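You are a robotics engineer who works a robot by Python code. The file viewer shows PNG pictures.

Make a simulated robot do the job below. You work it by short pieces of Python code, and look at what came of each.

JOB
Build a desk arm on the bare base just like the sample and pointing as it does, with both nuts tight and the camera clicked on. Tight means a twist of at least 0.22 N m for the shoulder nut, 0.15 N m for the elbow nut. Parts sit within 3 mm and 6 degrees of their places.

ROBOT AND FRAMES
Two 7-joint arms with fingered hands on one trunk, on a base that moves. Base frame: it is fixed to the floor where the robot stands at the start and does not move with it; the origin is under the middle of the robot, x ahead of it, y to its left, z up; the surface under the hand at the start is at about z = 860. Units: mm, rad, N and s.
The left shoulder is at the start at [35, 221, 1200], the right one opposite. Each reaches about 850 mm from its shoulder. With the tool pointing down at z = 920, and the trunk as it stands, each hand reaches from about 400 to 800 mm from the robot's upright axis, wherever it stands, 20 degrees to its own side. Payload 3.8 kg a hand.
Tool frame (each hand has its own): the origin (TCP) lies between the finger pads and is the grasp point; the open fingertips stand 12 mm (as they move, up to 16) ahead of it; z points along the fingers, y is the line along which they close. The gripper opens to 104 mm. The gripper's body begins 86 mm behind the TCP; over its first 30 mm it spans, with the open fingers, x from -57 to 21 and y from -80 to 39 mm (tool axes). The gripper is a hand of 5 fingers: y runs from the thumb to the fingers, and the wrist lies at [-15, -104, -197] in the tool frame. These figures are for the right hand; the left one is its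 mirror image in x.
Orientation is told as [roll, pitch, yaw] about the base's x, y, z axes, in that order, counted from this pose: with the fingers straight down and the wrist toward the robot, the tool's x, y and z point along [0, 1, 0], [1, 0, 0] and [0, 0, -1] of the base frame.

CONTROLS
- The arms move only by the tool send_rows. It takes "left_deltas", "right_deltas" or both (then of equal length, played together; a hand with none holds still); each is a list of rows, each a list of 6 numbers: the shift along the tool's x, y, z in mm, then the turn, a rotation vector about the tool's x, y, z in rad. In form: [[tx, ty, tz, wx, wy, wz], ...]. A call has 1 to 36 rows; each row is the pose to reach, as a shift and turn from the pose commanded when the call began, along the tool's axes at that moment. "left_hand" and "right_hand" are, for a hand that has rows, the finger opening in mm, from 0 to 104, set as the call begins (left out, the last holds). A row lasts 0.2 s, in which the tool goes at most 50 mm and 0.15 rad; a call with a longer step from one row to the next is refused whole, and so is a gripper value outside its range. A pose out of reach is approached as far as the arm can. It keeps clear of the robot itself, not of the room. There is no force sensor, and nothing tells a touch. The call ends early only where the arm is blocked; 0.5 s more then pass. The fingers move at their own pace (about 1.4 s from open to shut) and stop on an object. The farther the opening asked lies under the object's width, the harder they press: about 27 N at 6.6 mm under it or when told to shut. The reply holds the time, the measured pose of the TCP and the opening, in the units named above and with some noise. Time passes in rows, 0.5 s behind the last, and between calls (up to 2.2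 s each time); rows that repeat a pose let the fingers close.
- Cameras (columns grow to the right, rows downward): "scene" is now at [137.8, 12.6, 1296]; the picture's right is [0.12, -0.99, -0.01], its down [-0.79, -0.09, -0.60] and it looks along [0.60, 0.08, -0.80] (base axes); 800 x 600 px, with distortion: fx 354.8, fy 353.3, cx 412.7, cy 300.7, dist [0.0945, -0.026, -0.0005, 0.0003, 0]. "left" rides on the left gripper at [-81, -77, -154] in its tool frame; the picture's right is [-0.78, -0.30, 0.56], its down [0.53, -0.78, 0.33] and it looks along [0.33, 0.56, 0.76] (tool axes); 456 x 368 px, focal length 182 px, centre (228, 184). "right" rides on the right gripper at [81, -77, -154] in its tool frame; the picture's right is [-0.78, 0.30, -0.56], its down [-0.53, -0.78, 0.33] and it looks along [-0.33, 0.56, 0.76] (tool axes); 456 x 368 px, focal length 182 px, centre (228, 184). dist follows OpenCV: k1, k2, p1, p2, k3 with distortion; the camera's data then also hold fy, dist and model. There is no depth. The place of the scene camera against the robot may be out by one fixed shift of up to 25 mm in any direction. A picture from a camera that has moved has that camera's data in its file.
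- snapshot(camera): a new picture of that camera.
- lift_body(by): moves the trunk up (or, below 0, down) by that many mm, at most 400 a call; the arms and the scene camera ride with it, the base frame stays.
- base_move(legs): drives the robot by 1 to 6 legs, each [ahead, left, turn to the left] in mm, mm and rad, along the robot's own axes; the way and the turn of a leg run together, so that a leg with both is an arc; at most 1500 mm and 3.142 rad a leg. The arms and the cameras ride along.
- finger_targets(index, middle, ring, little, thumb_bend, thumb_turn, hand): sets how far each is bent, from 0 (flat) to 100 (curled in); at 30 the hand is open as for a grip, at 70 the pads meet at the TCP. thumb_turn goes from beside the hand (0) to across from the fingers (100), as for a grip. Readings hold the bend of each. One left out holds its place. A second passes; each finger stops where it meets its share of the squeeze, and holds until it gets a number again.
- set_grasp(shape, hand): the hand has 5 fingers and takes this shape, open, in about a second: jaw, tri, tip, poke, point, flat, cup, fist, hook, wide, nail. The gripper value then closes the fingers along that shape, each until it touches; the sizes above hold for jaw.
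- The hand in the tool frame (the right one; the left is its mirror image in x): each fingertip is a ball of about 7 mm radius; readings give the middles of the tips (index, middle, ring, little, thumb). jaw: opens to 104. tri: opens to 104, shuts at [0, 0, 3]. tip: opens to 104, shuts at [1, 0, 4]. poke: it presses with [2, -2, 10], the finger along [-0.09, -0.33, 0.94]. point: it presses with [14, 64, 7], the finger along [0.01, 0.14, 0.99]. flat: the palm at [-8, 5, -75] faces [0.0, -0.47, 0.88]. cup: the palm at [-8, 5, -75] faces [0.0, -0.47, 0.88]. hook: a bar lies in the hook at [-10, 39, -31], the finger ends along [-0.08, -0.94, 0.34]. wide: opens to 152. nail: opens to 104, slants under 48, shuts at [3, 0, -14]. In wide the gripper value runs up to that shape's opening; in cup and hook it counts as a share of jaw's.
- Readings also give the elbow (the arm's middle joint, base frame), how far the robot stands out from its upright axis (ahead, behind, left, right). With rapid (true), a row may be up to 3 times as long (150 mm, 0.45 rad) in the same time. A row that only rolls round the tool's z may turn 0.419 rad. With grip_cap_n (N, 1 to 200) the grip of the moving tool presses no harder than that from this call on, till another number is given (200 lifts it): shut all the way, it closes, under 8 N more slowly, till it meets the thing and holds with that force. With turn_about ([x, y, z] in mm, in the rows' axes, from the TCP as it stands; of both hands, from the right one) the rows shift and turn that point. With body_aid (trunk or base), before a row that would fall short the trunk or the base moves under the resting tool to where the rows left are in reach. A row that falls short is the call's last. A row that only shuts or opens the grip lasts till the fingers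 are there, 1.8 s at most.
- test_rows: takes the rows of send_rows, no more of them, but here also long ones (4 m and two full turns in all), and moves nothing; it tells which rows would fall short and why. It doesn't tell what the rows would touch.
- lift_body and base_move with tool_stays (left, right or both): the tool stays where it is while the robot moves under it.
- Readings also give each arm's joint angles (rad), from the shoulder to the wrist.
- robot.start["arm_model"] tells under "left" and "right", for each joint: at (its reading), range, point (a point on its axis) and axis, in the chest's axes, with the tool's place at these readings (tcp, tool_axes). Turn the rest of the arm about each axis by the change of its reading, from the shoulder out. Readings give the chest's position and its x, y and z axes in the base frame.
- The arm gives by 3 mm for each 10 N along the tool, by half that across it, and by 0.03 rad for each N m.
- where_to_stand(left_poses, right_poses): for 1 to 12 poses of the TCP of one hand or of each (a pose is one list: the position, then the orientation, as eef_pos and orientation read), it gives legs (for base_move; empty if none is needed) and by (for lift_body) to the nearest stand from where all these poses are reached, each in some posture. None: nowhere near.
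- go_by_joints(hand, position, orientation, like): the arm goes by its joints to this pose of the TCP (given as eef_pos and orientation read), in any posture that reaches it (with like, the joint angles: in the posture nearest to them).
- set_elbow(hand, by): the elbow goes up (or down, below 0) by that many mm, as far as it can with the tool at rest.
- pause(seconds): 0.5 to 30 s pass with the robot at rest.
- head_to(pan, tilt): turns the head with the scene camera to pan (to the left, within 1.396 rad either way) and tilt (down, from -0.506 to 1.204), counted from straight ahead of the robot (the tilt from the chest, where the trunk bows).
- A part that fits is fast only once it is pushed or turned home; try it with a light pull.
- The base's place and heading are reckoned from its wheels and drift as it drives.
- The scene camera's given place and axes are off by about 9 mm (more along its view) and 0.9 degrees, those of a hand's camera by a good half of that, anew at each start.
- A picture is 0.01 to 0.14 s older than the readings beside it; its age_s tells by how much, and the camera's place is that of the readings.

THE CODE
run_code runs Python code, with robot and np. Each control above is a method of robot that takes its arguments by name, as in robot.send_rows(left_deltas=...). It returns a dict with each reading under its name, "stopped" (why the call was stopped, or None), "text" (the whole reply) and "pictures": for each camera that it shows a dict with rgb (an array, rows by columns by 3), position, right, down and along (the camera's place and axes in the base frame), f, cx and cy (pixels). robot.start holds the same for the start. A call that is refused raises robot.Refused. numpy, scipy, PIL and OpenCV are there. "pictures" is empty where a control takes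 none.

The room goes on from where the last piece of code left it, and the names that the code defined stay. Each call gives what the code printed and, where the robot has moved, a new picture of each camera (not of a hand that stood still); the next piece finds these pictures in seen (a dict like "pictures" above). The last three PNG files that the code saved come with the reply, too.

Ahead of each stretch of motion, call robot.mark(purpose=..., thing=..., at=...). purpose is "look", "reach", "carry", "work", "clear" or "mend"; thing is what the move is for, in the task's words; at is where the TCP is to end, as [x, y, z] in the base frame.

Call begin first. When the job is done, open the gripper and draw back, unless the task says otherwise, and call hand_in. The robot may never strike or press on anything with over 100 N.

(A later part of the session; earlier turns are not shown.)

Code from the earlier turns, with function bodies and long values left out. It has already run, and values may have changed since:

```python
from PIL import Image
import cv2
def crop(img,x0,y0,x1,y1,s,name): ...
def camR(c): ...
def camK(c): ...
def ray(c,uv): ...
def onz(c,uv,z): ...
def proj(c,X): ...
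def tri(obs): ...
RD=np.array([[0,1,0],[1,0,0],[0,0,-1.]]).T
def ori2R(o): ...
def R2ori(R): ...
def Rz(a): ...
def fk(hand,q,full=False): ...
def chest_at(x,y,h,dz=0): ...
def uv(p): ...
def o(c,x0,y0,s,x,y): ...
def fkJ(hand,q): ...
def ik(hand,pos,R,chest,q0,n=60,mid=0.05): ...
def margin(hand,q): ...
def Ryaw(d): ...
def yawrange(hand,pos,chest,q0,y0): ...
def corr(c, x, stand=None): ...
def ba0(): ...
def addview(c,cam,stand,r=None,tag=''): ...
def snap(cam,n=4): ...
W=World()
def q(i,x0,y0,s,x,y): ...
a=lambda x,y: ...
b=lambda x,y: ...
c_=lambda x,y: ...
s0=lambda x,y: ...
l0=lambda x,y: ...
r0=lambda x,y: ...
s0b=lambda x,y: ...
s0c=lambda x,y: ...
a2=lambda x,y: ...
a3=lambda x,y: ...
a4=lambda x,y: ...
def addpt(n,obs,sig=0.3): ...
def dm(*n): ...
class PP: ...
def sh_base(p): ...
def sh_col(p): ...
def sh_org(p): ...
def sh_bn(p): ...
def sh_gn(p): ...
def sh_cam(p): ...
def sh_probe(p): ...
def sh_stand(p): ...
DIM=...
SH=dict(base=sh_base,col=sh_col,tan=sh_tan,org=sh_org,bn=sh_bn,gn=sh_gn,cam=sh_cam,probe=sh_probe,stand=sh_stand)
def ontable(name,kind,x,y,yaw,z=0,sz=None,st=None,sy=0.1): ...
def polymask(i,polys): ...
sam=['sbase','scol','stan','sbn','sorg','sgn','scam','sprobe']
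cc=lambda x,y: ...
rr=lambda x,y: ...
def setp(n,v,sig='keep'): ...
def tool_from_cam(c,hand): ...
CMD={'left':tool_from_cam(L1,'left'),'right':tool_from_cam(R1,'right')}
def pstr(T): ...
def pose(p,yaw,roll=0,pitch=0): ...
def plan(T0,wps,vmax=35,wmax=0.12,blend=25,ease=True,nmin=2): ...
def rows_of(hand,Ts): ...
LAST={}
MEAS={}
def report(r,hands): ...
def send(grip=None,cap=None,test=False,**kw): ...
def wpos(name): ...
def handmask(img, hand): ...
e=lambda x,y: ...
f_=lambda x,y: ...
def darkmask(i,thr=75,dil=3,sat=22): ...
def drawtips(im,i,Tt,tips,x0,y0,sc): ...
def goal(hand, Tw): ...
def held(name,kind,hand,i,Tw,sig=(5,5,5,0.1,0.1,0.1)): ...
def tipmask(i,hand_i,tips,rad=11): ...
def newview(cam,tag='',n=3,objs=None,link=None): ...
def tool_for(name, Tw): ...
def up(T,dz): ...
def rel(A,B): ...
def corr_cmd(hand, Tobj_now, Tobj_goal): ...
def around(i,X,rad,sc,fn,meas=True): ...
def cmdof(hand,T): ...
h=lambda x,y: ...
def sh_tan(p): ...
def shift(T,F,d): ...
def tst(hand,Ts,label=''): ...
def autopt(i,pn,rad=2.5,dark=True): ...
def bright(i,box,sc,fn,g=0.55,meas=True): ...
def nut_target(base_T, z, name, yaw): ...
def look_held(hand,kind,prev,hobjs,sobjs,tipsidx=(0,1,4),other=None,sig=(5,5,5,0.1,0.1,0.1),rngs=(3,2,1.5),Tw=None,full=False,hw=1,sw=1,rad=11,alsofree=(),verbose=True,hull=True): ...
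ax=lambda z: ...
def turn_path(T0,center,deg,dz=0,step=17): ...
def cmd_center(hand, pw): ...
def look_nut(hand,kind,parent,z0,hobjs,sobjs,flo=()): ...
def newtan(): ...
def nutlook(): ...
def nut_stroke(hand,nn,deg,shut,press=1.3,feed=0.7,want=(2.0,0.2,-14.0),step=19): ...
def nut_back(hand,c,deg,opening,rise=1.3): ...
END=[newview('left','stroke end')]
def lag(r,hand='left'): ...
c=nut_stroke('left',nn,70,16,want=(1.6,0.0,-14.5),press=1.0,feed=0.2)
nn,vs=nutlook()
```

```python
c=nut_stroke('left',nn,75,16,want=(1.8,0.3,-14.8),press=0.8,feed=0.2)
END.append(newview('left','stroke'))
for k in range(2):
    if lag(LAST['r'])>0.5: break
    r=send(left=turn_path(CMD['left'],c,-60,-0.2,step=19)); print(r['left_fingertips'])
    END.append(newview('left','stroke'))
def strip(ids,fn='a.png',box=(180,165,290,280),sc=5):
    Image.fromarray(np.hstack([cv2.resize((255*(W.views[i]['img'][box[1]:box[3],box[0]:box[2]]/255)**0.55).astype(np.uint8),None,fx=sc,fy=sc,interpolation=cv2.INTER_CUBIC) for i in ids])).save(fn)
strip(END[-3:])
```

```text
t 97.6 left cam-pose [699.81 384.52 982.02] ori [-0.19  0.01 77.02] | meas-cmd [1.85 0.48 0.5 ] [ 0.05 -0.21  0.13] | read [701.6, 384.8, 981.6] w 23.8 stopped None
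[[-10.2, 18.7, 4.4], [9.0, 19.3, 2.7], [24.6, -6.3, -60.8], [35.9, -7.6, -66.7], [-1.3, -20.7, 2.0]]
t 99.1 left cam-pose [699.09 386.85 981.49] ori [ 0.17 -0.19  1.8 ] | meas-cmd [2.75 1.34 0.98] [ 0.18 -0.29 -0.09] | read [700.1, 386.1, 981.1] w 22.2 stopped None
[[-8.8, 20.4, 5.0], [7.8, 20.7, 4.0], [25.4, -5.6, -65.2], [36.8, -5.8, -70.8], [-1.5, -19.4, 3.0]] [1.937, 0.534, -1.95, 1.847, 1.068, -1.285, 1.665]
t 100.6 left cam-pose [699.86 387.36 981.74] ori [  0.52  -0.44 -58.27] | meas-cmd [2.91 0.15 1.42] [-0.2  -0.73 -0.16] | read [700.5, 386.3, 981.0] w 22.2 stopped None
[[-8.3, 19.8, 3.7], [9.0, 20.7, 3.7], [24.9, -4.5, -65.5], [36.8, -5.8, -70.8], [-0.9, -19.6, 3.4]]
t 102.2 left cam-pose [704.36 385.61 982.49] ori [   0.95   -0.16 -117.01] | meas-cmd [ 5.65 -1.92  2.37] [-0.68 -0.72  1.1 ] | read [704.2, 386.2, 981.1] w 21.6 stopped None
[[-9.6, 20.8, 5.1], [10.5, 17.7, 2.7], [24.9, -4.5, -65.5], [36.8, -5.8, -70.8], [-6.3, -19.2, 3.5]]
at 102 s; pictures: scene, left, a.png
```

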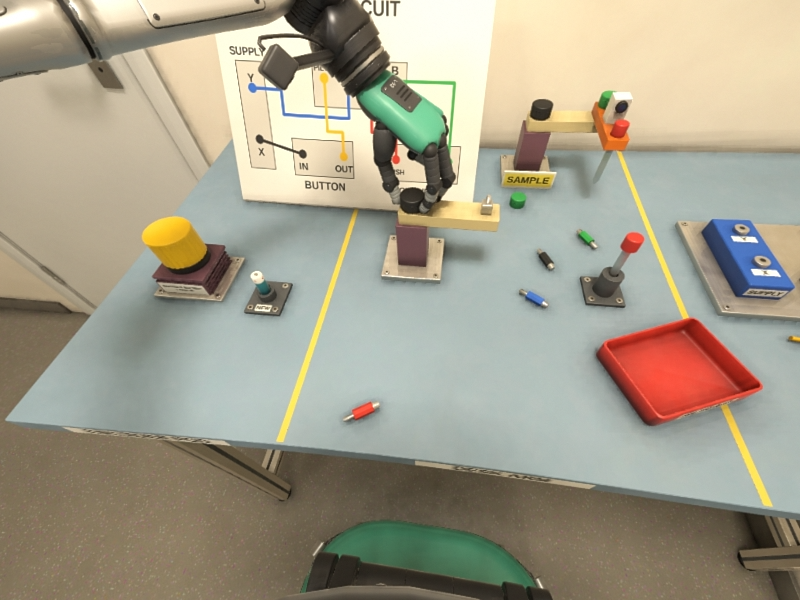

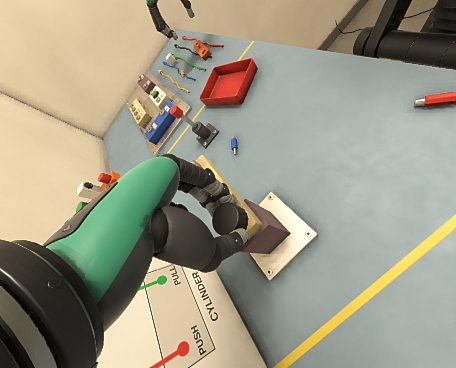

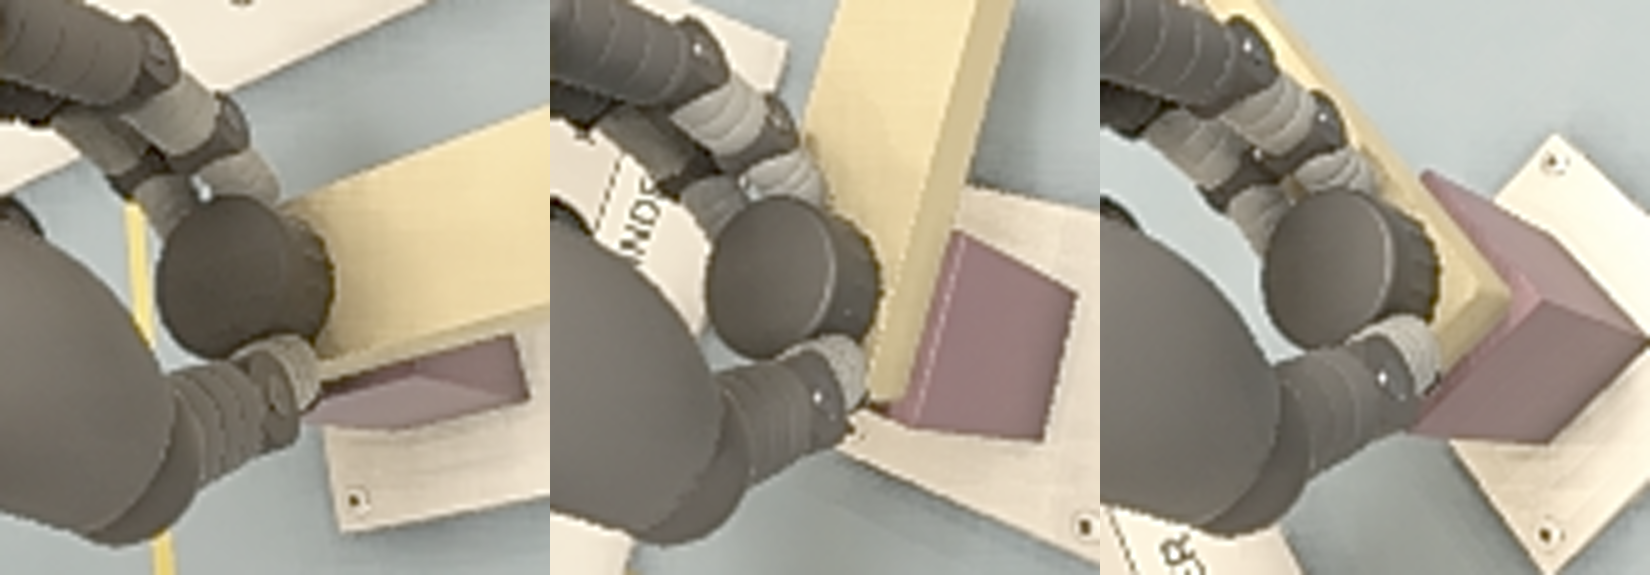

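```python
T0=(CMD['left'][0],CMD['left'][1]+np.array([3.2,-2.0,0.3]))
r=send(left=turn_path(T0,c,-7,0,step=4)); print(r['left_fingertips'],r['left_orientation'],np.radians(np.degrees(R2ori(CMD['left'][0]))))
END.append(newview('left','stroke'))
strip(END[-3:],box=(205,190,265,250),sc=9)
```

```text
t 103.3 left cam-pose [704.44 379.93 981.31] ori [   0.63    0.22 -125.17] | meas-cmd [ 2.59 -5.15  0.9 ] [-0.27 -0.58 -0.06] | read [704.7, 379.0, 981.2] w 13.1 stopped None
[[-9.5, 16.2, 3.9], [9.1, 11.0, 1.3], [24.9, -4.5, -65.5], [36.8, -5.8, -70.8], [13.9, -0.5, -4.2]] [0.011, 0.003, -2.185] [ 0.    0.   -2.18]
at 103 s; pictures: scene, left, a.png
```

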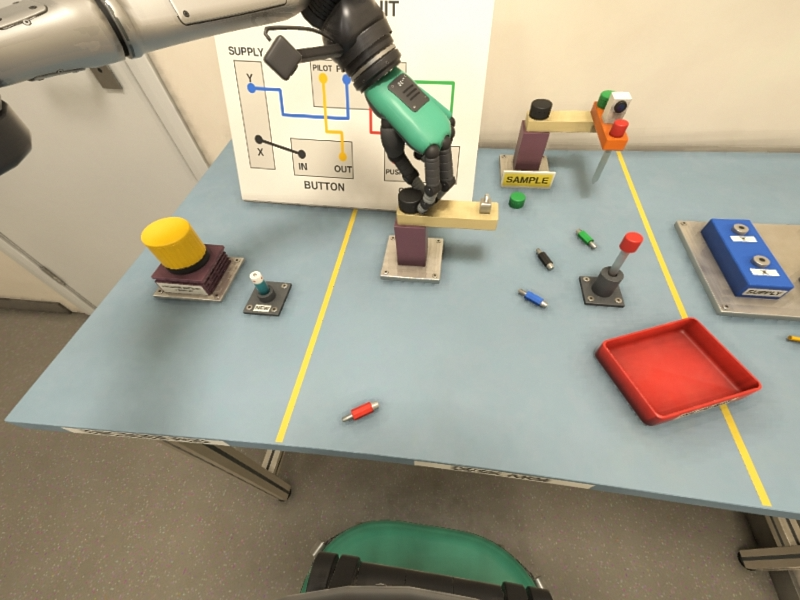

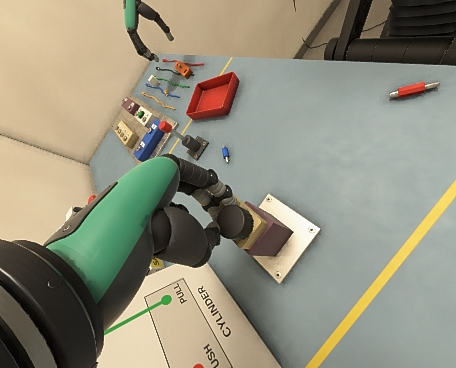

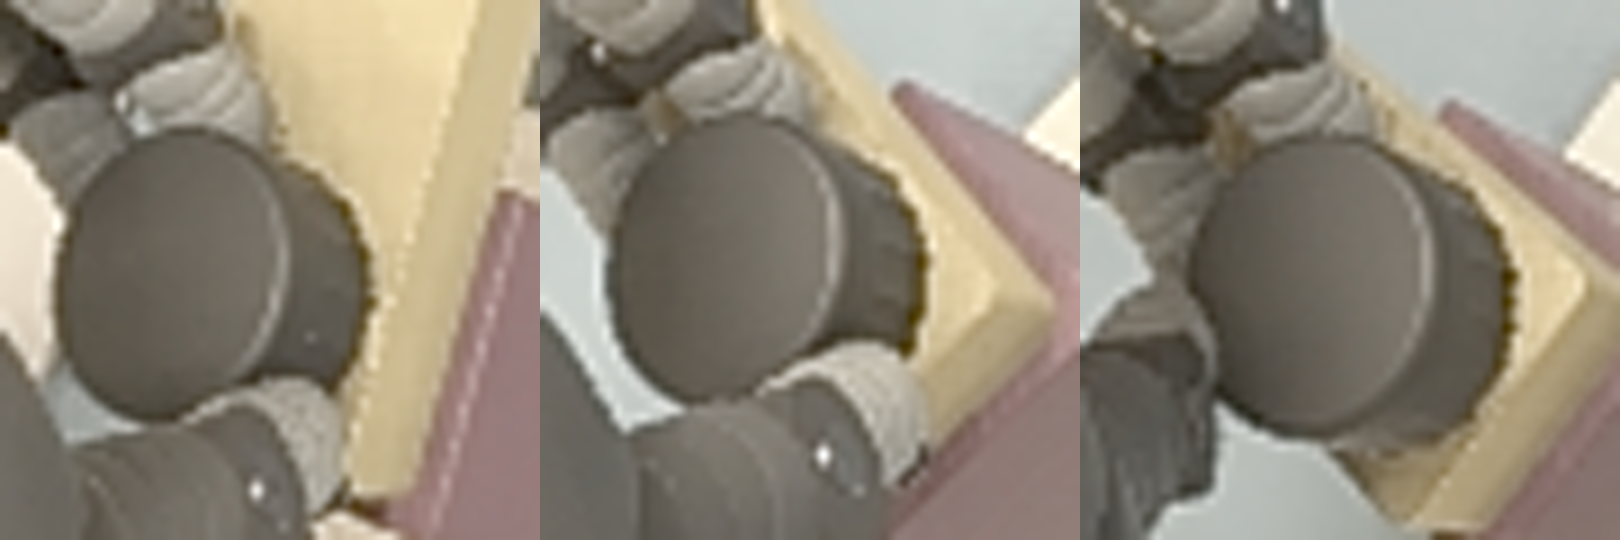

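```python
T0=CMD['left']; xt=T0[0][:,0]
robot.mark(purpose='clear',thing='shoulder nut (black)',at=up(T0,32)[1].round(1).tolist())
path=[(T0[0],T0[1]+xt*a+[0,0,b]) for a,b in((2,1),(3,4),(3,9),(2,16),(0,25),(0,32))]
r=send(left=path,grip={'left':54}); print(r['left_fingertips'])
W.addobj('colQ',SH['col'],DIM['col'],W.v6('colP'),[0.5,0.5,1,0.02,0.02,0.02],'base')
W.addobj('tanQ',SH['tan'],DIM['tan'],[0,0,80.2,0.003,0,np.radians(-91)],[0.3,0.3,1,0.04,0.02,0.03],'colQ')
nn,vs=look_nut('left','bn','colQ',97.6,dict(base=1,colQ=1,tanQ=1,stand=0.5,probe0=0.5),dict(base=1,colQ=1,tanQ=1,gn0=1,stand=1,probe0=1),flo=['colQ.','tanQ.'])
bright(vs[0],(180,160,340,290),7,'a.png');bright(vs[1],(380,160,510,290),9,'b.png',meas=False)
```

```text
t 105.0 left cam-pose [ 702.86  385.95 1012.36] ori [   0.31    0.36 -124.9 ] | meas-cmd [ 1.01  0.88 -0.06] [ 0.03 -0.4   0.21] | read [704.2, 384.8, 1011.7] w 53.8 stopped None
[[-9.0, 34.6, 3.7], [8.7, 33.4, 4.3], [24.3, -7.0, -56.5], [36.3, -8.2, -61.9], [0.3, -34.5, 3.4]]
bnP_26. x=-0.05(0.23) y=-0.00(0.22) z=97.54(0.37) a=0.39(0.49) b=0.11(0.46) c=0.00(0.00)
colQ. x=-0.14(0.22) y=0.28(0.21) z=10.69(0.35) a=0.07(0.17) b=-0.05(0.19) c=0.39(0.34)
tanQ. x=0.06(0.20) y=0.14(0.19) z=80.49(0.37) a=0.41(0.33) b=0.02(0.42) c=-91.34(0.43)
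nut in hand d [  1.9   -1.45 -44.82] rot [ -0.24   0.53 114.93]
at 105 s; pictures: scene, left, a.png, b.png
```

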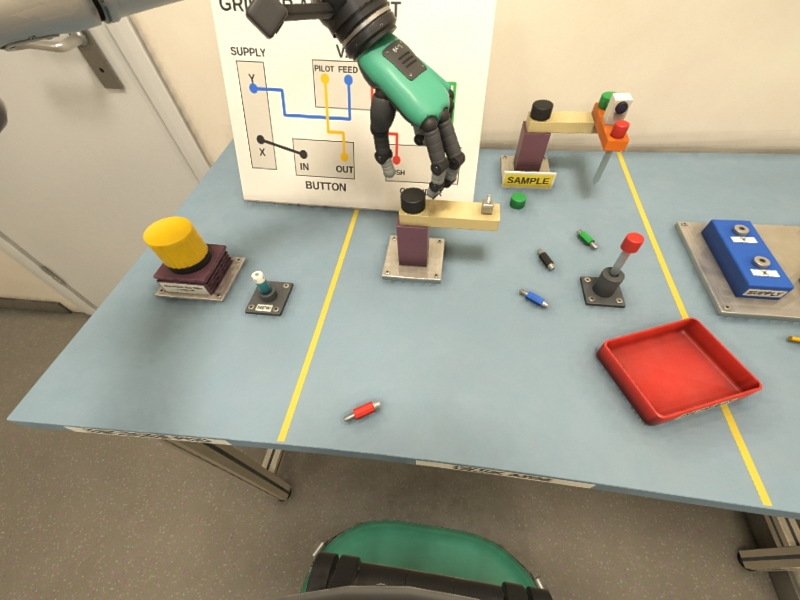

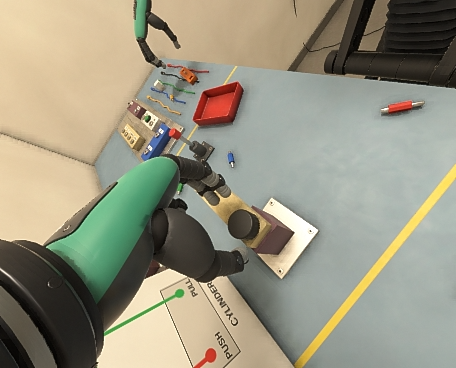

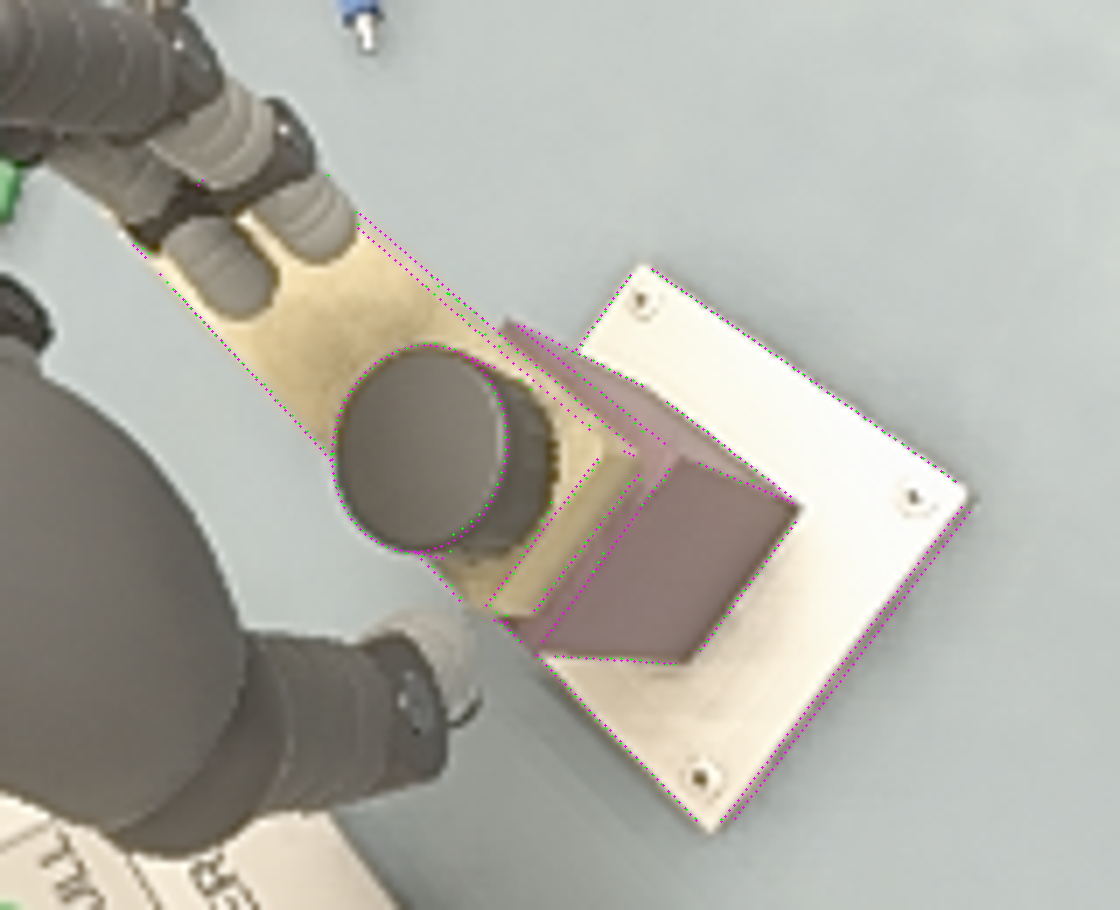

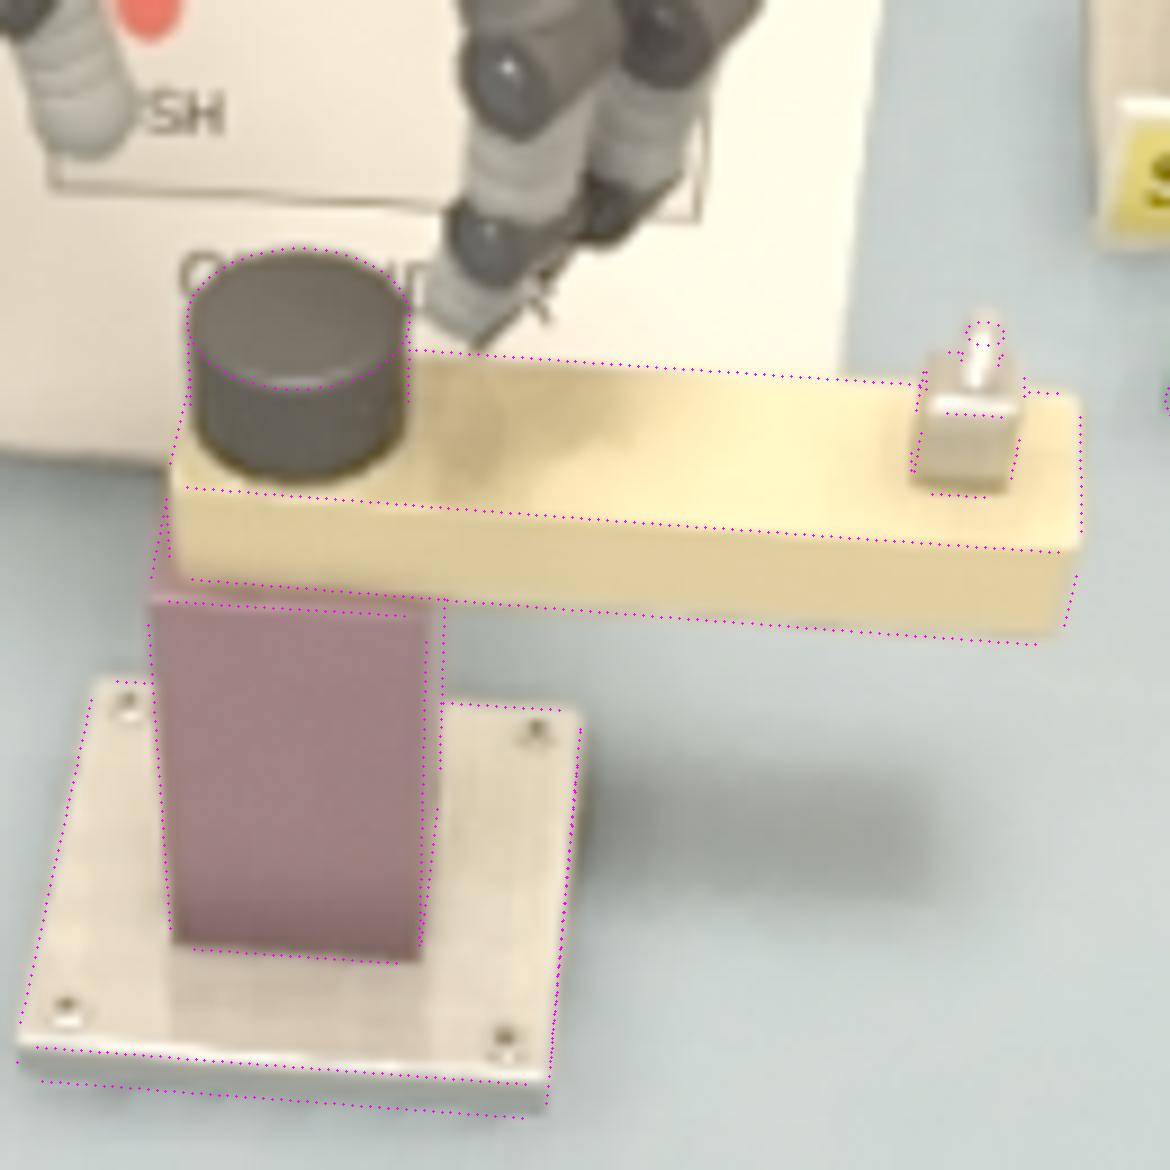

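```python
pn=W.objT(nn)[1]
Rg=Ryaw(-85); Tg=(Rg,pn-Rg@W.RDT@np.array([1.6,0.5,-14.3])); Tg=goal('left',Tg)
robot.mark(purpose='work',thing='shoulder nut (black)',at=Tg[1].round(1).tolist())
r=send(left=plan(CMD['left'],[up(Tg,14),Tg],vmax=14,wmax=0.14,blend=8),grip={'left':48})
nn,vs=look_nut('left','bn','colQ',97.6,dict(base=1,colQ=1,tanQ=1),dict(base=1,colQ=1,tanQ=1,gn0=1,stand=1,probe0=1))
Th=mul(MEAS['left'],(W.RDT,np.zeros(3))); want=np.array([1.6,0.5,-14.3]); d=W.objT(nn)[1]-(Th[0]@want+Th[1])
T0=(CMD['left'][0],CMD['left'][1]+d); c=T0[1]+Th[0]@want
r=send(left=[T0]*4,grip={'left':16}); print(r['left_fingertips']); END.append(newview('left','check0'))
r=send(left=turn_path(T0,c,-10,0,step=5)); print(r['left_fingertips'],np.degrees(r['left_orientation'][2]-R2ori(CMD['left'][0])[2])); END.append(newview('left','check1'))
strip(END[-2:],box=(195,175,275,260),sc=9)
```

```text
t 107.1 left cam-pose [701.55 386.63 983.96] ori [ -0.35  -0.26 -85.24] | meas-cmd [2.33 0.64 2.08] [-0.05  0.12  0.01] | read [702.6, 388.3, 983.8] w 48.3 stopped None
bnP_27. x=0.01(0.24) y=-0.10(0.16) z=97.60(0.29) a=0.29(0.47) b=0.27(0.40) c=0.00(0.00)
nut in hand d [  1.27  -1.04 -16.32] rot [ 0.67  0.41 75.33]
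t 108.3 left cam-pose [699.09 386.27 981.55] ori [ -0.31  -0.22 -85.36] | meas-cmd [1.44 0.08 1.69] [-0.01  0.08 -0.11] | read [701.0, 386.7, 980.5] w 24.7 stopped None
[[-7.5, 18.6, 4.2], [8.5, 21.6, 4.1], [24.7, -6.9, -59.5], [35.5, -8.2, -65.4], [-0.3, -19.5, 2.0]]
t 109.4 left cam-pose [699.12 386.55 981.  ] ori [ -0.26  -0.56 -94.95] | meas-cmd [1.18 0.29 1.13] [-0.34  0.06  0.29] | read [701.1, 386.0, 979.8] w 22.6 stopped None
[[-9.8, 18.1, 4.9], [9.7, 19.2, 3.9], [24.9, -4.8, -65.2], [37.3, -5.4, -69.5], [-4.0, -20.3, 2.1]] 0.24950123572388017
at 109 s; pictures: scene, left, a.png
```

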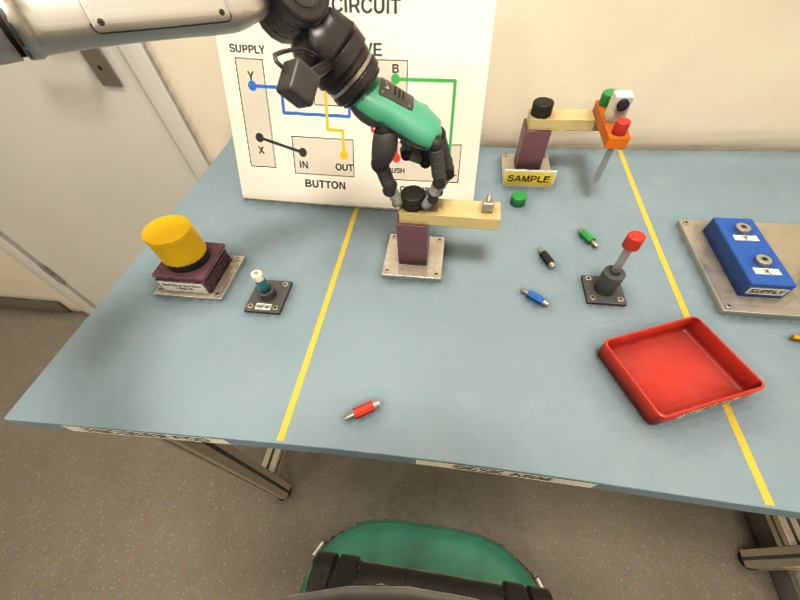

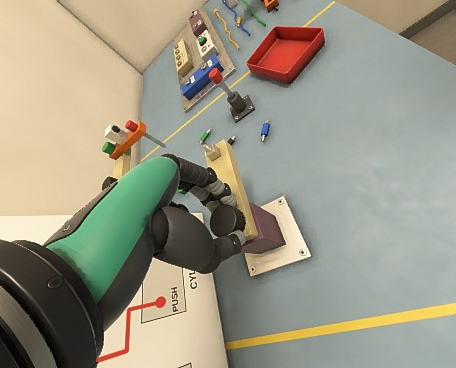

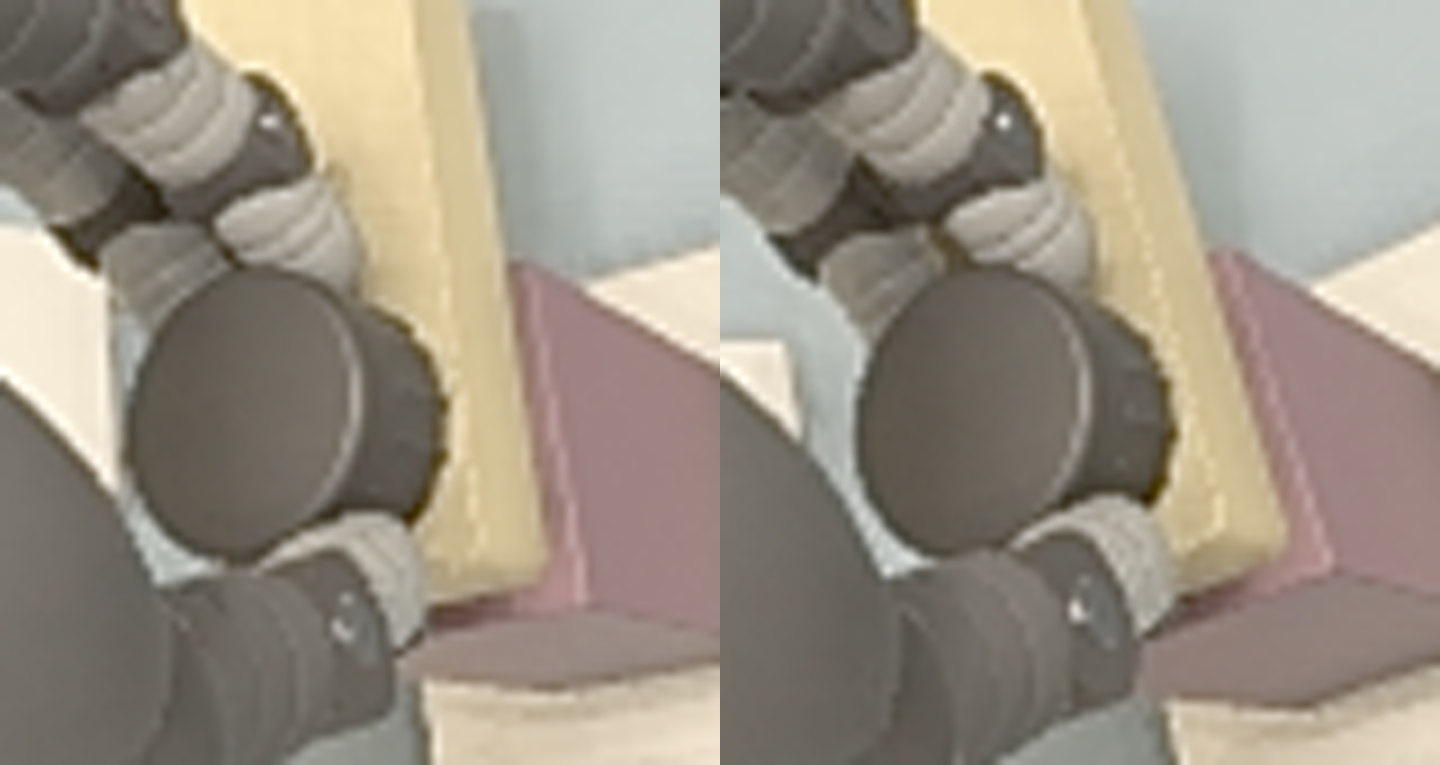

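```python
r=send(left=turn_path(CMD['left'],c,-8,0,step=5)); print(r['left_fingertips'],np.degrees(r['left_orientation'][2]-R2ori(CMD['left'][0])[2])); END.append(newview('left','check2'))
for i in END[-3:]:
    W.views[i]['objs']=dict(base=1,colQ=0,tanQ=0,stand=1,probe0=1,sorg=0.7,sprobe=0.7,scam=0.5)
    W.fit([i],rngs=(3,2,1.5),solveviews=[i],free=lambda n:n.startswith('v%d.'%i),verbose=False); print(pstr(W.toolT(i)))
print(pstr(CMD['left']))
strip(END[-3:],box=(205,190,265,250),sc=9)
```

```text
t 110.5 left cam-pose [700.06 386.38 981.94] ori [  -0.36   -0.18 -102.6 ] | meas-cmd [1.89 0.11 2.07] [0.06 0.12 0.65] | read [701.2, 386.1, 979.9] w 22.1 stopped None
[[-9.5, 18.9, 4.2], [9.7, 19.2, 3.9], [24.9, -4.8, -65.2], [36.8, -6.8, -71.3], [-5.3, -19.1, 1.8]] 0.6864583399970181
[699.31 386.19 981.22] ori [ -0.39  -0.23 -85.21]
[699.73 386.19 980.71] ori [ -0.32  -0.56 -94.8 ]
[700.2  386.44 981.36] ori [  -0.42   -0.14 -102.49]
[698.18 386.28 979.87] ori [  -0.23   -0.22 -103.25]
at 110 s; pictures: scene, left, a.png
```

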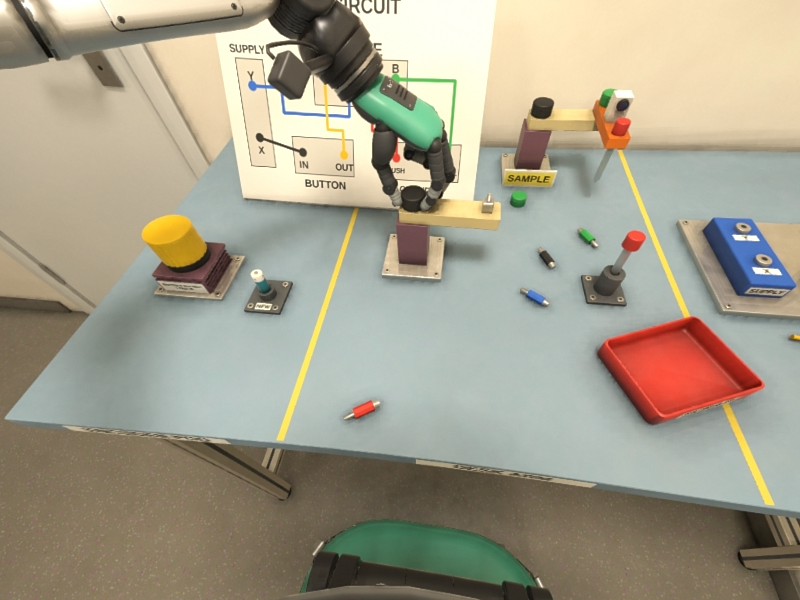

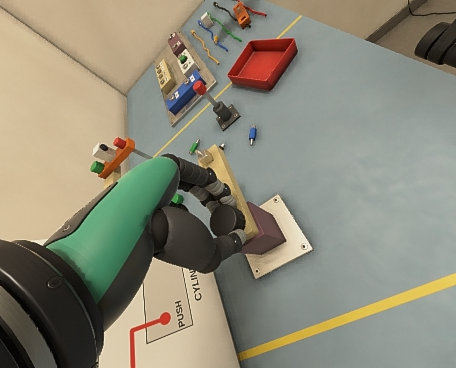

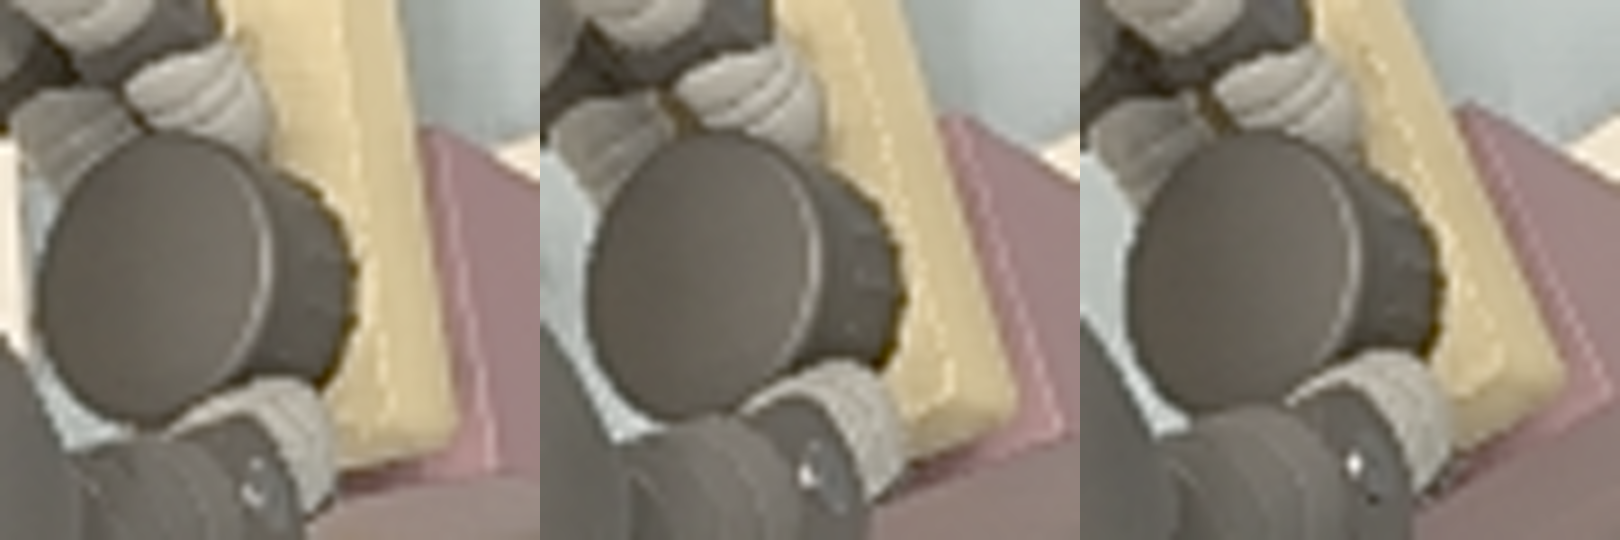

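```python
W.fit([vs[0],vs[1]],rngs=(1.5,),verbose=False)
To=W.objT('org0'); go=To[0]@[22,0,0]+To[1]; yo=wpos('org0')[1]+90; print(go,yo)
Tq_=W.objT('tanQ'); Eseat=mul(Tq_,(Rz(-np.pi/2),np.array([W.p['d_aL'],0,W.p['d_aH']+0.2]))); print(pstr((Eseat[0]@RD,Eseat[1])))
gp=Eseat[0]@[22,0,0]+Eseat[1]; yp=np.degrees(np.arctan2(Eseat[0][1,0],Eseat[0][0,0]))+90-360; print(gp,yp)
G=pose([go[0],go[1],875],yo)
def seq(hand,wps,v=60,w=0.25): return plan(CMD[hand],wps,vmax=v,wmax=w,blend=0,ease=False)
for mids in ([pose([480,0,1040],-45),pose([620,220,1040],-80)],[pose([520,-40,1040],-30),pose([660,200,1040],-70)]):
    wps=[G,up(G,90)]+mids+[pose([gp[0],gp[1],1015],yp),pose([gp[0],gp[1],981],yp)]
    s=seq('right',wps); rr_=tst('right',s,str(len(s)))
pg,_=wpos('gn0'); E=Eseat[1]
for yg in(-30,0,20):
    wps=[pose([520,-40,1040],-20),pose([760,170,960],yg),pose([pg[0],pg[1],873],yg),pose([pg[0],pg[1],940],yg),pose([E[0],E[1],1020],40)]+[pose([E[0],E[1],1000],y) for y in(40,60,80,40,0,-40,-80,-110)]
    s=[]
    T_=CMD['right']
    s=seq('right',wps,v=110,w=0.5); print(len(s)); tst('right',s[:36],'R %d'%yg)
```

```text
[ 374.71 -131.77  861.22] -22.883689963951227
[681.07 287.75 967.82] ori [ -0.48   0.36 168.88]
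[659.48 291.99 967.68] -101.12265314952128
13 every row is in reach
14 every row is in reach
17
R -30 right hand would fall short: row 10, 11, 12 (row 10: joint 7 at its end (1 is at the shoulder); short by 2.0 mm and 0.506 rad; another posture of the arm reaches the last pose; with body_aid the robot looks for a place from which the rows are in reach)
17
R 0 right hand would fall short: row 9, 10, 11, 12 (row 9: joint 7 at its end (1 is at the shoulder); short by 26.0 mm and 0.244 rad; another posture of the arm reaches the last pose; with body_aid the robot looks for a place from which the rows are in reach)
17
R 20 right hand would fall short: row 6, 7, 8, 9, 10, 11, 12 (row 6: joint 7 at its end (1 is at the shoulder); short by 50.0 mm and 0.0 rad; another posture of the arm reaches the last pose; with body_aid the robot looks for a place from which the rows are in reach)
at 110 s; pictures: scene
```

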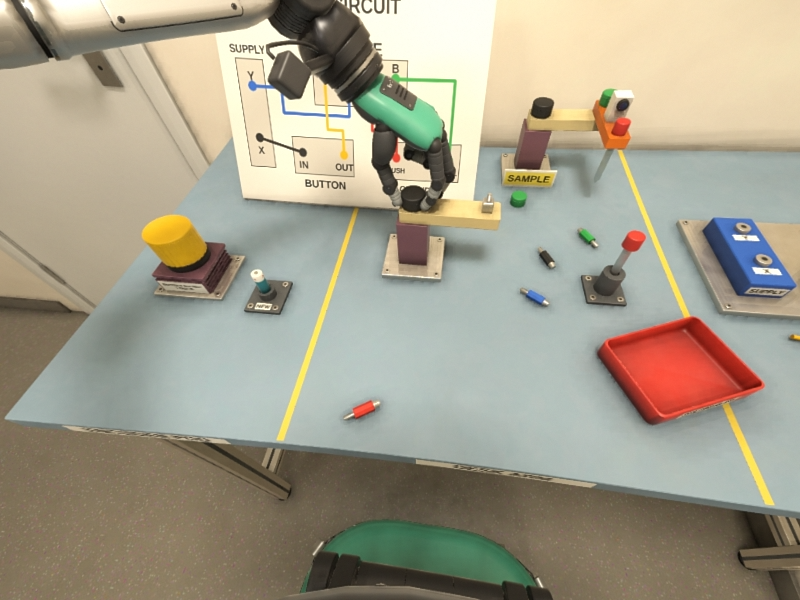

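```python
T0=CMD['left']; park=pose([655,550,1065],-45)
robot.mark(purpose='clear',thing='shoulder nut (black)',at=park[1].tolist())
r=send(left=[T0],grip={'left':50})
r=robot.set_grasp(shape='tri',hand='right')
pL=plan(T0,[up(T0,45),park],vmax=36,wmax=0.135,blend=20)
MEAS['right']=W.toolT(27)
G=goal('right',pose([go[0],go[1],902],yo))
robot.mark(purpose='reach',thing='forearm (orange link)',at=[float(go[0]),float(go[1]),874.0])
pR=plan(CMD['right'],[G],vmax=9); print(len(pL),len(pR))
r=send(left=pL,right=pR,grip={'right':46}); print(r['right_fingertips'],r['right_joint angles'])
```

```text
t 112.2 left cam-pose [699.5  388.67 981.19] ori [  -0.26   -0.12 -103.18] | meas-cmd [1.32 2.39 1.33] [0.1  0.01 0.06] | read [701.3, 389.3, 980.2] w 50.0 stopped None
11 9
t 116.0 left cam-pose [ 655.38  551.99 1064.38] ori [  0.05  -0.31 -44.98] | meas-cmd [ 0.38  1.99 -0.62] [-0.18 -0.25  0.02] | read [656.5, 552.3, 1063.2] w 50.0 stopped None
t 116.0 right cam-pose [ 374.87 -131.45  902.07] ori [ -0.     0.32 -22.82] | meas-cmd [0.02 1.26 0.82] [0.21 0.05 0.12] | read [374.3, -131.4, 901.3] w 44.9 stopped None
[[8.0, 29.4, 4.1], [-9.2, 30.8, 4.4], [-25.6, -7.8, -55.5], [-36.3, -7.9, -62.2], [0.4, -31.0, 3.3]] [1.302, 2.14, -1.691, 2.176, -1.963, 0.513, -2.669]
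at 116 s; pictures: scene, right, left
```

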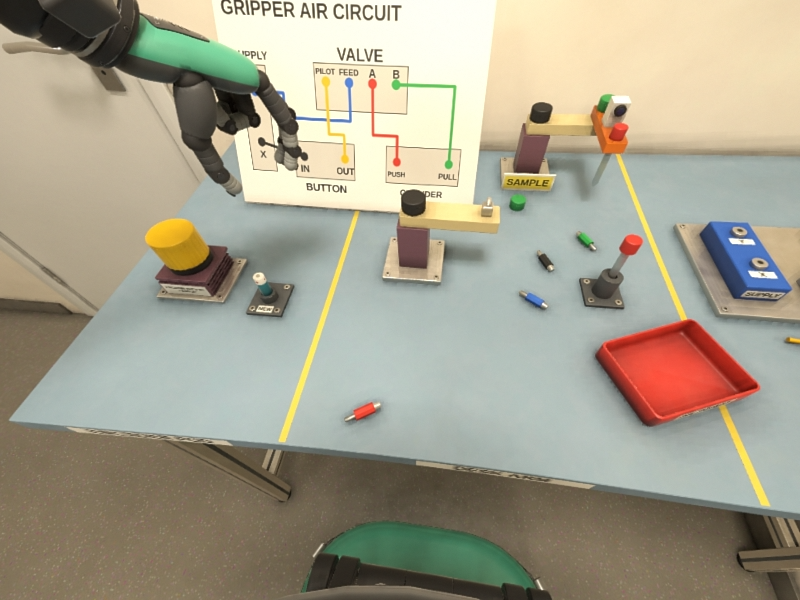

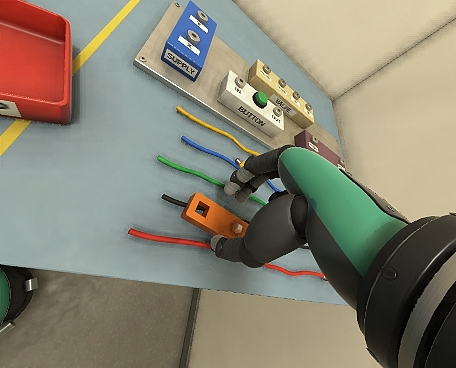

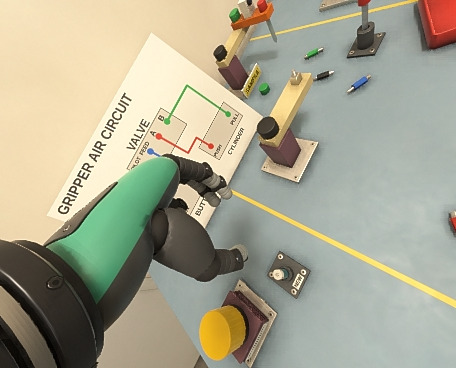

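```python
W.addobj('bnF',SH['bn'],DIM['bn'],[0,0,97.55,0,0,0],[0.3,0.3,1,0.005,0.005,None],'colQ')
W.addobj('colF',SH['col'],DIM['col'],W.v6('colQ'),[0.5,0.5,1,0.02,0.02,0.02],'base')
W.addobj('tanF',SH['tan'],DIM['tan'],W.v6('tanQ'),[0.3,0.3,1,0.04,0.02,0.03],'colF'); W.obj['bnF']['parent']='colF'
asm=dict(base=1,colF=1,tanF=1,bnF=1); st_objs=dict(asm,gn0=1,stand=1,probe0=1)
iR=newview('right','over org',objs=dict(org0=1)); W.views[iR]['mask']|=tipmask(iR,iR,[r['right_fingertips'][k] for k in(0,1,4)],9)
iL=newview('left','park',objs=dict(st_objs,**{k:0.7 for k in sam if k!='sbase'})); iS=newview('scene','park',objs=st_objs)
W.fit([iR,iL,iS],rngs=(3,2,1.5),verbose=False)
W.show('mright','org0','colF','tanF','bnF','v%d.'%iR,'d_o','d_t2','d_s2')
MEAS['right']=W.toolT(iR)
print(rel(mul(MEAS['right'],(W.RDT,np.zeros(3))),W.objT('org0')))
im=W.draw(iR,(150,150,290,280),9,None); drawtips(im,iR,MEAS['right'],r['right_fingertips'],150,150,9); im.save('a.png')
W.draw(iL,(230,50,340,190),8,'b.png')
```

```text
mright .x=-3.39(0.75) .y=4.68(0.67) .z=-1.32(0.85) .a=0.32(0.08) .b=0.25(0.09) .c=-0.53(0.08)
org0 .x=383.28(0.69) .y=-111.52(0.63) .z=1.61(0.62) .a=-0.33(0.33) .b=-0.30(0.44) .c=-112.84(0.20)
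colF .x=0.05(0.32) .y=0.06(0.21) .z=10.39(0.41) .a=0.01(0.19) .b=-0.04(0.24) .c=-0.71(0.39)
tanF .x=0.16(0.26) .y=0.09(0.20) .z=80.28(0.40) .a=0.23(0.35) .b=-0.47(0.41) .c=-90.70(0.46)
bnF .x=0.01(0.27) .y=0.05(0.23) .z=97.75(0.41) .a=0.01(0.28) .b=0.01(0.27) .c=0.00(0.00)
v80. x=-0.44(0.44) y=0.07(0.45) z=-0.08(0.54) a=-0.00(0.09) b=-0.04(0.09) c=0.01(0.10)
d_o W=30.07(0.16) H=15.34(0.19) L=87.60(0.32) E=14.89(0.18) E2=15.00(0.27) hW=13.97(0.20) rR=4.97(0.16) pX=46.83(0.68) pW=7.01(0.71) pH=9.11(0.88)
d_t2 W=14.05(0.07) H=14.50(0.12)
d_s2 H=23.91(0.44) R=2.70(0.14)
d [  0.53  21.2  -40.56] rot [  0.41  -0.75 -90.02]
at 116 s; pictures: a.png, b.png
```

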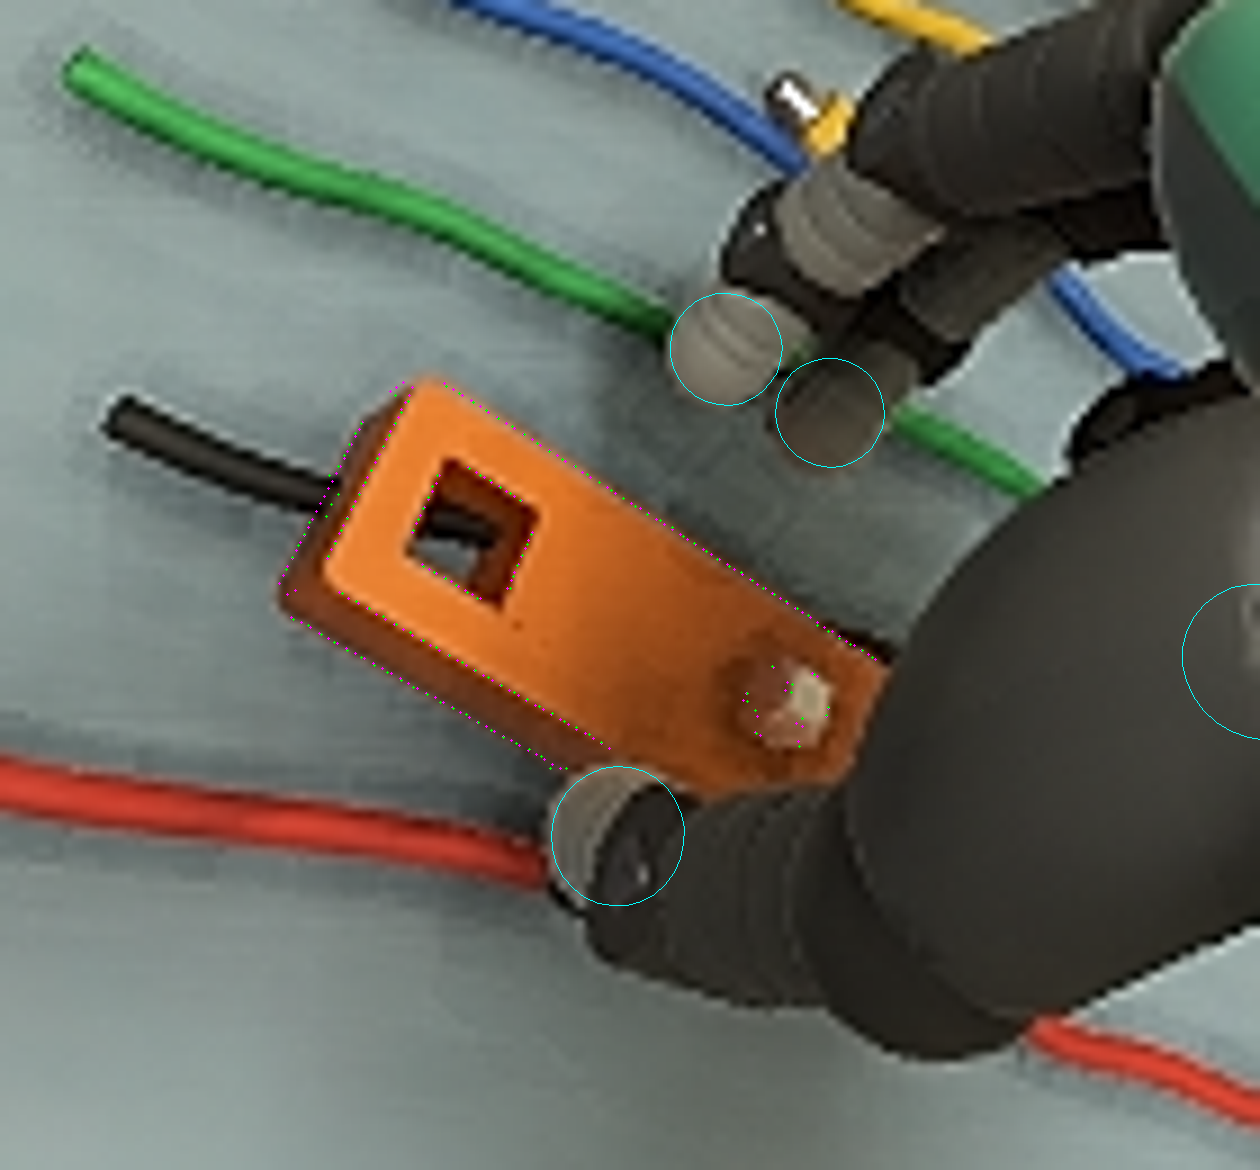

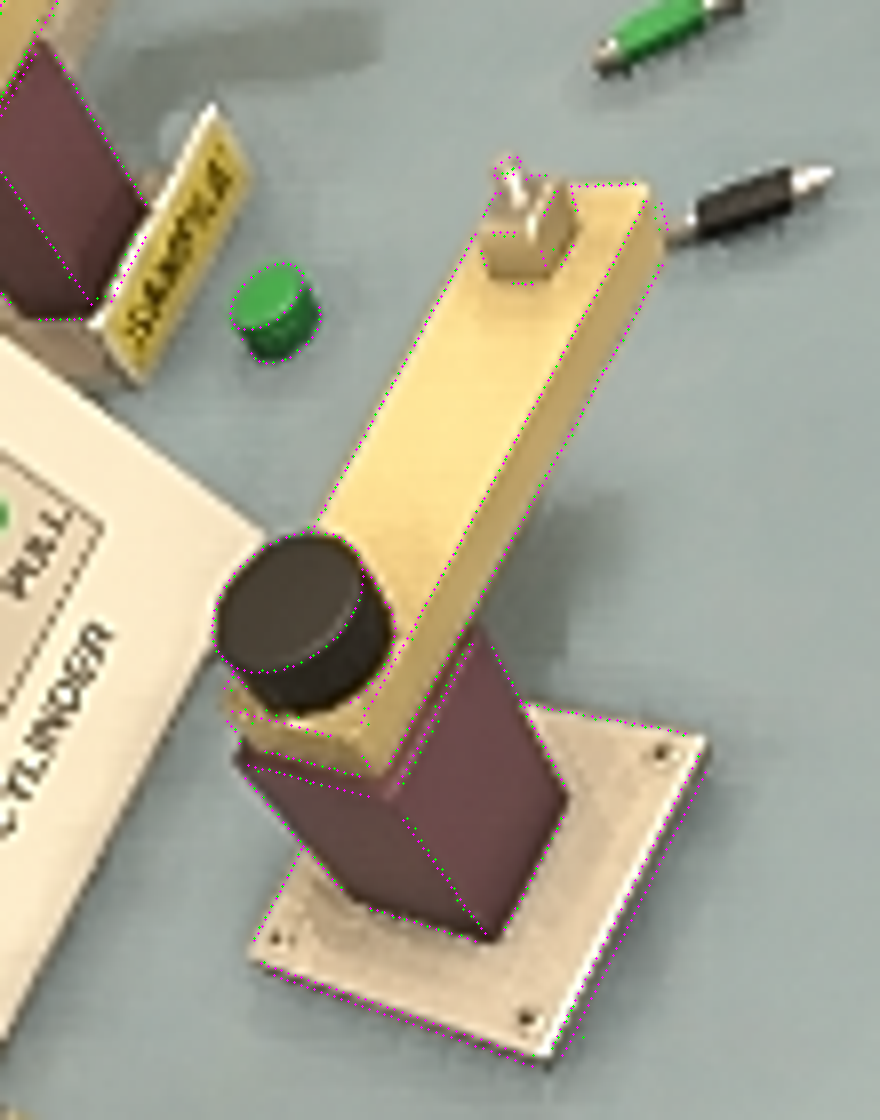

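```python
To=W.objT('org0'); go=To[0]@[21,0,0]+To[1]; yo=wpos('org0')[1]+90
G=goal('right',pose([go[0],go[1],W.p['table.z']+14.2],yo))
r=send(right=plan(CMD['right'],[G],vmax=12),grip={'right':42})
iR=newview('right','at org',objs=dict(org0=1)); W.views[iR]['mask']|=tipmask(iR,iR,[r['right_fingertips'][k] for k in(0,1,4)],9)
W.fit([iR],rngs=(3,2,1.5),solveviews=[iR],free=lambda n:n.startswith('v%d.'%iR),verbose=True)
print(rel(mul(W.toolT(iR),(W.RDT,np.zeros(3))),W.objT('org0')))
r=send(right=[CMD['right']]*4,grip={'right':14}); print(r['right_fingertips'])
iR=newview('right','org gripped'); held('orgH0','org','right',iR,W.objT('org0'),(3,3,0.7,0.02,0.02,0.05)); W.views[iR]['objs']={'orgH0':1}; W.views[iR]['mask']|=tipmask(iR,iR,[r['right_fingertips'][k] for k in(0,1,4)],9)
W.fit([iR],rngs=(3,2,1.5),solveviews=[iR],free=lambda n:n.startswith('orgH0')); W.show('orgH0')
W.draw(iR,(150,150,290,280),9,'a.png')
```

```text
t 117.3 right cam-pose [ 375.89 -131.07  873.89] ori [ -0.31  -0.18 -22.71] | meas-cmd [0.69 1.55 0.6 ] [-0.12  0.01  0.25] | read [375.3, -132.0, 871.9] w 42.6 stopped None
83:org0 140/0.11
d [ -0.65  21.   -12.31] rot [  0.29  -0.07 -90.14]
t 118.9 right cam-pose [ 376.03 -130.96  873.8 ] ori [ -0.29  -0.21 -22.73] | meas-cmd [0.82 1.66 0.5 ] [-0.11 -0.02  0.22] | read [375.4, -131.9, 871.7] w 23.3 stopped None
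[[10.4, 18.9, 3.8], [-8.4, 19.7, 2.8], [-24.9, -7.0, -62.5], [-36.4, -7.3, -67.8], [-0.6, -18.6, 3.6]]
84:orgH0 104/0.08
orgH0 .x=-0.99(0.33) .y=21.33(0.26) .z=-12.16(0.56) .a=0.38(0.62) .b=0.26(0.60) .c=-88.94(0.50)
at 119 s; pictures: scene, right, a.png
```

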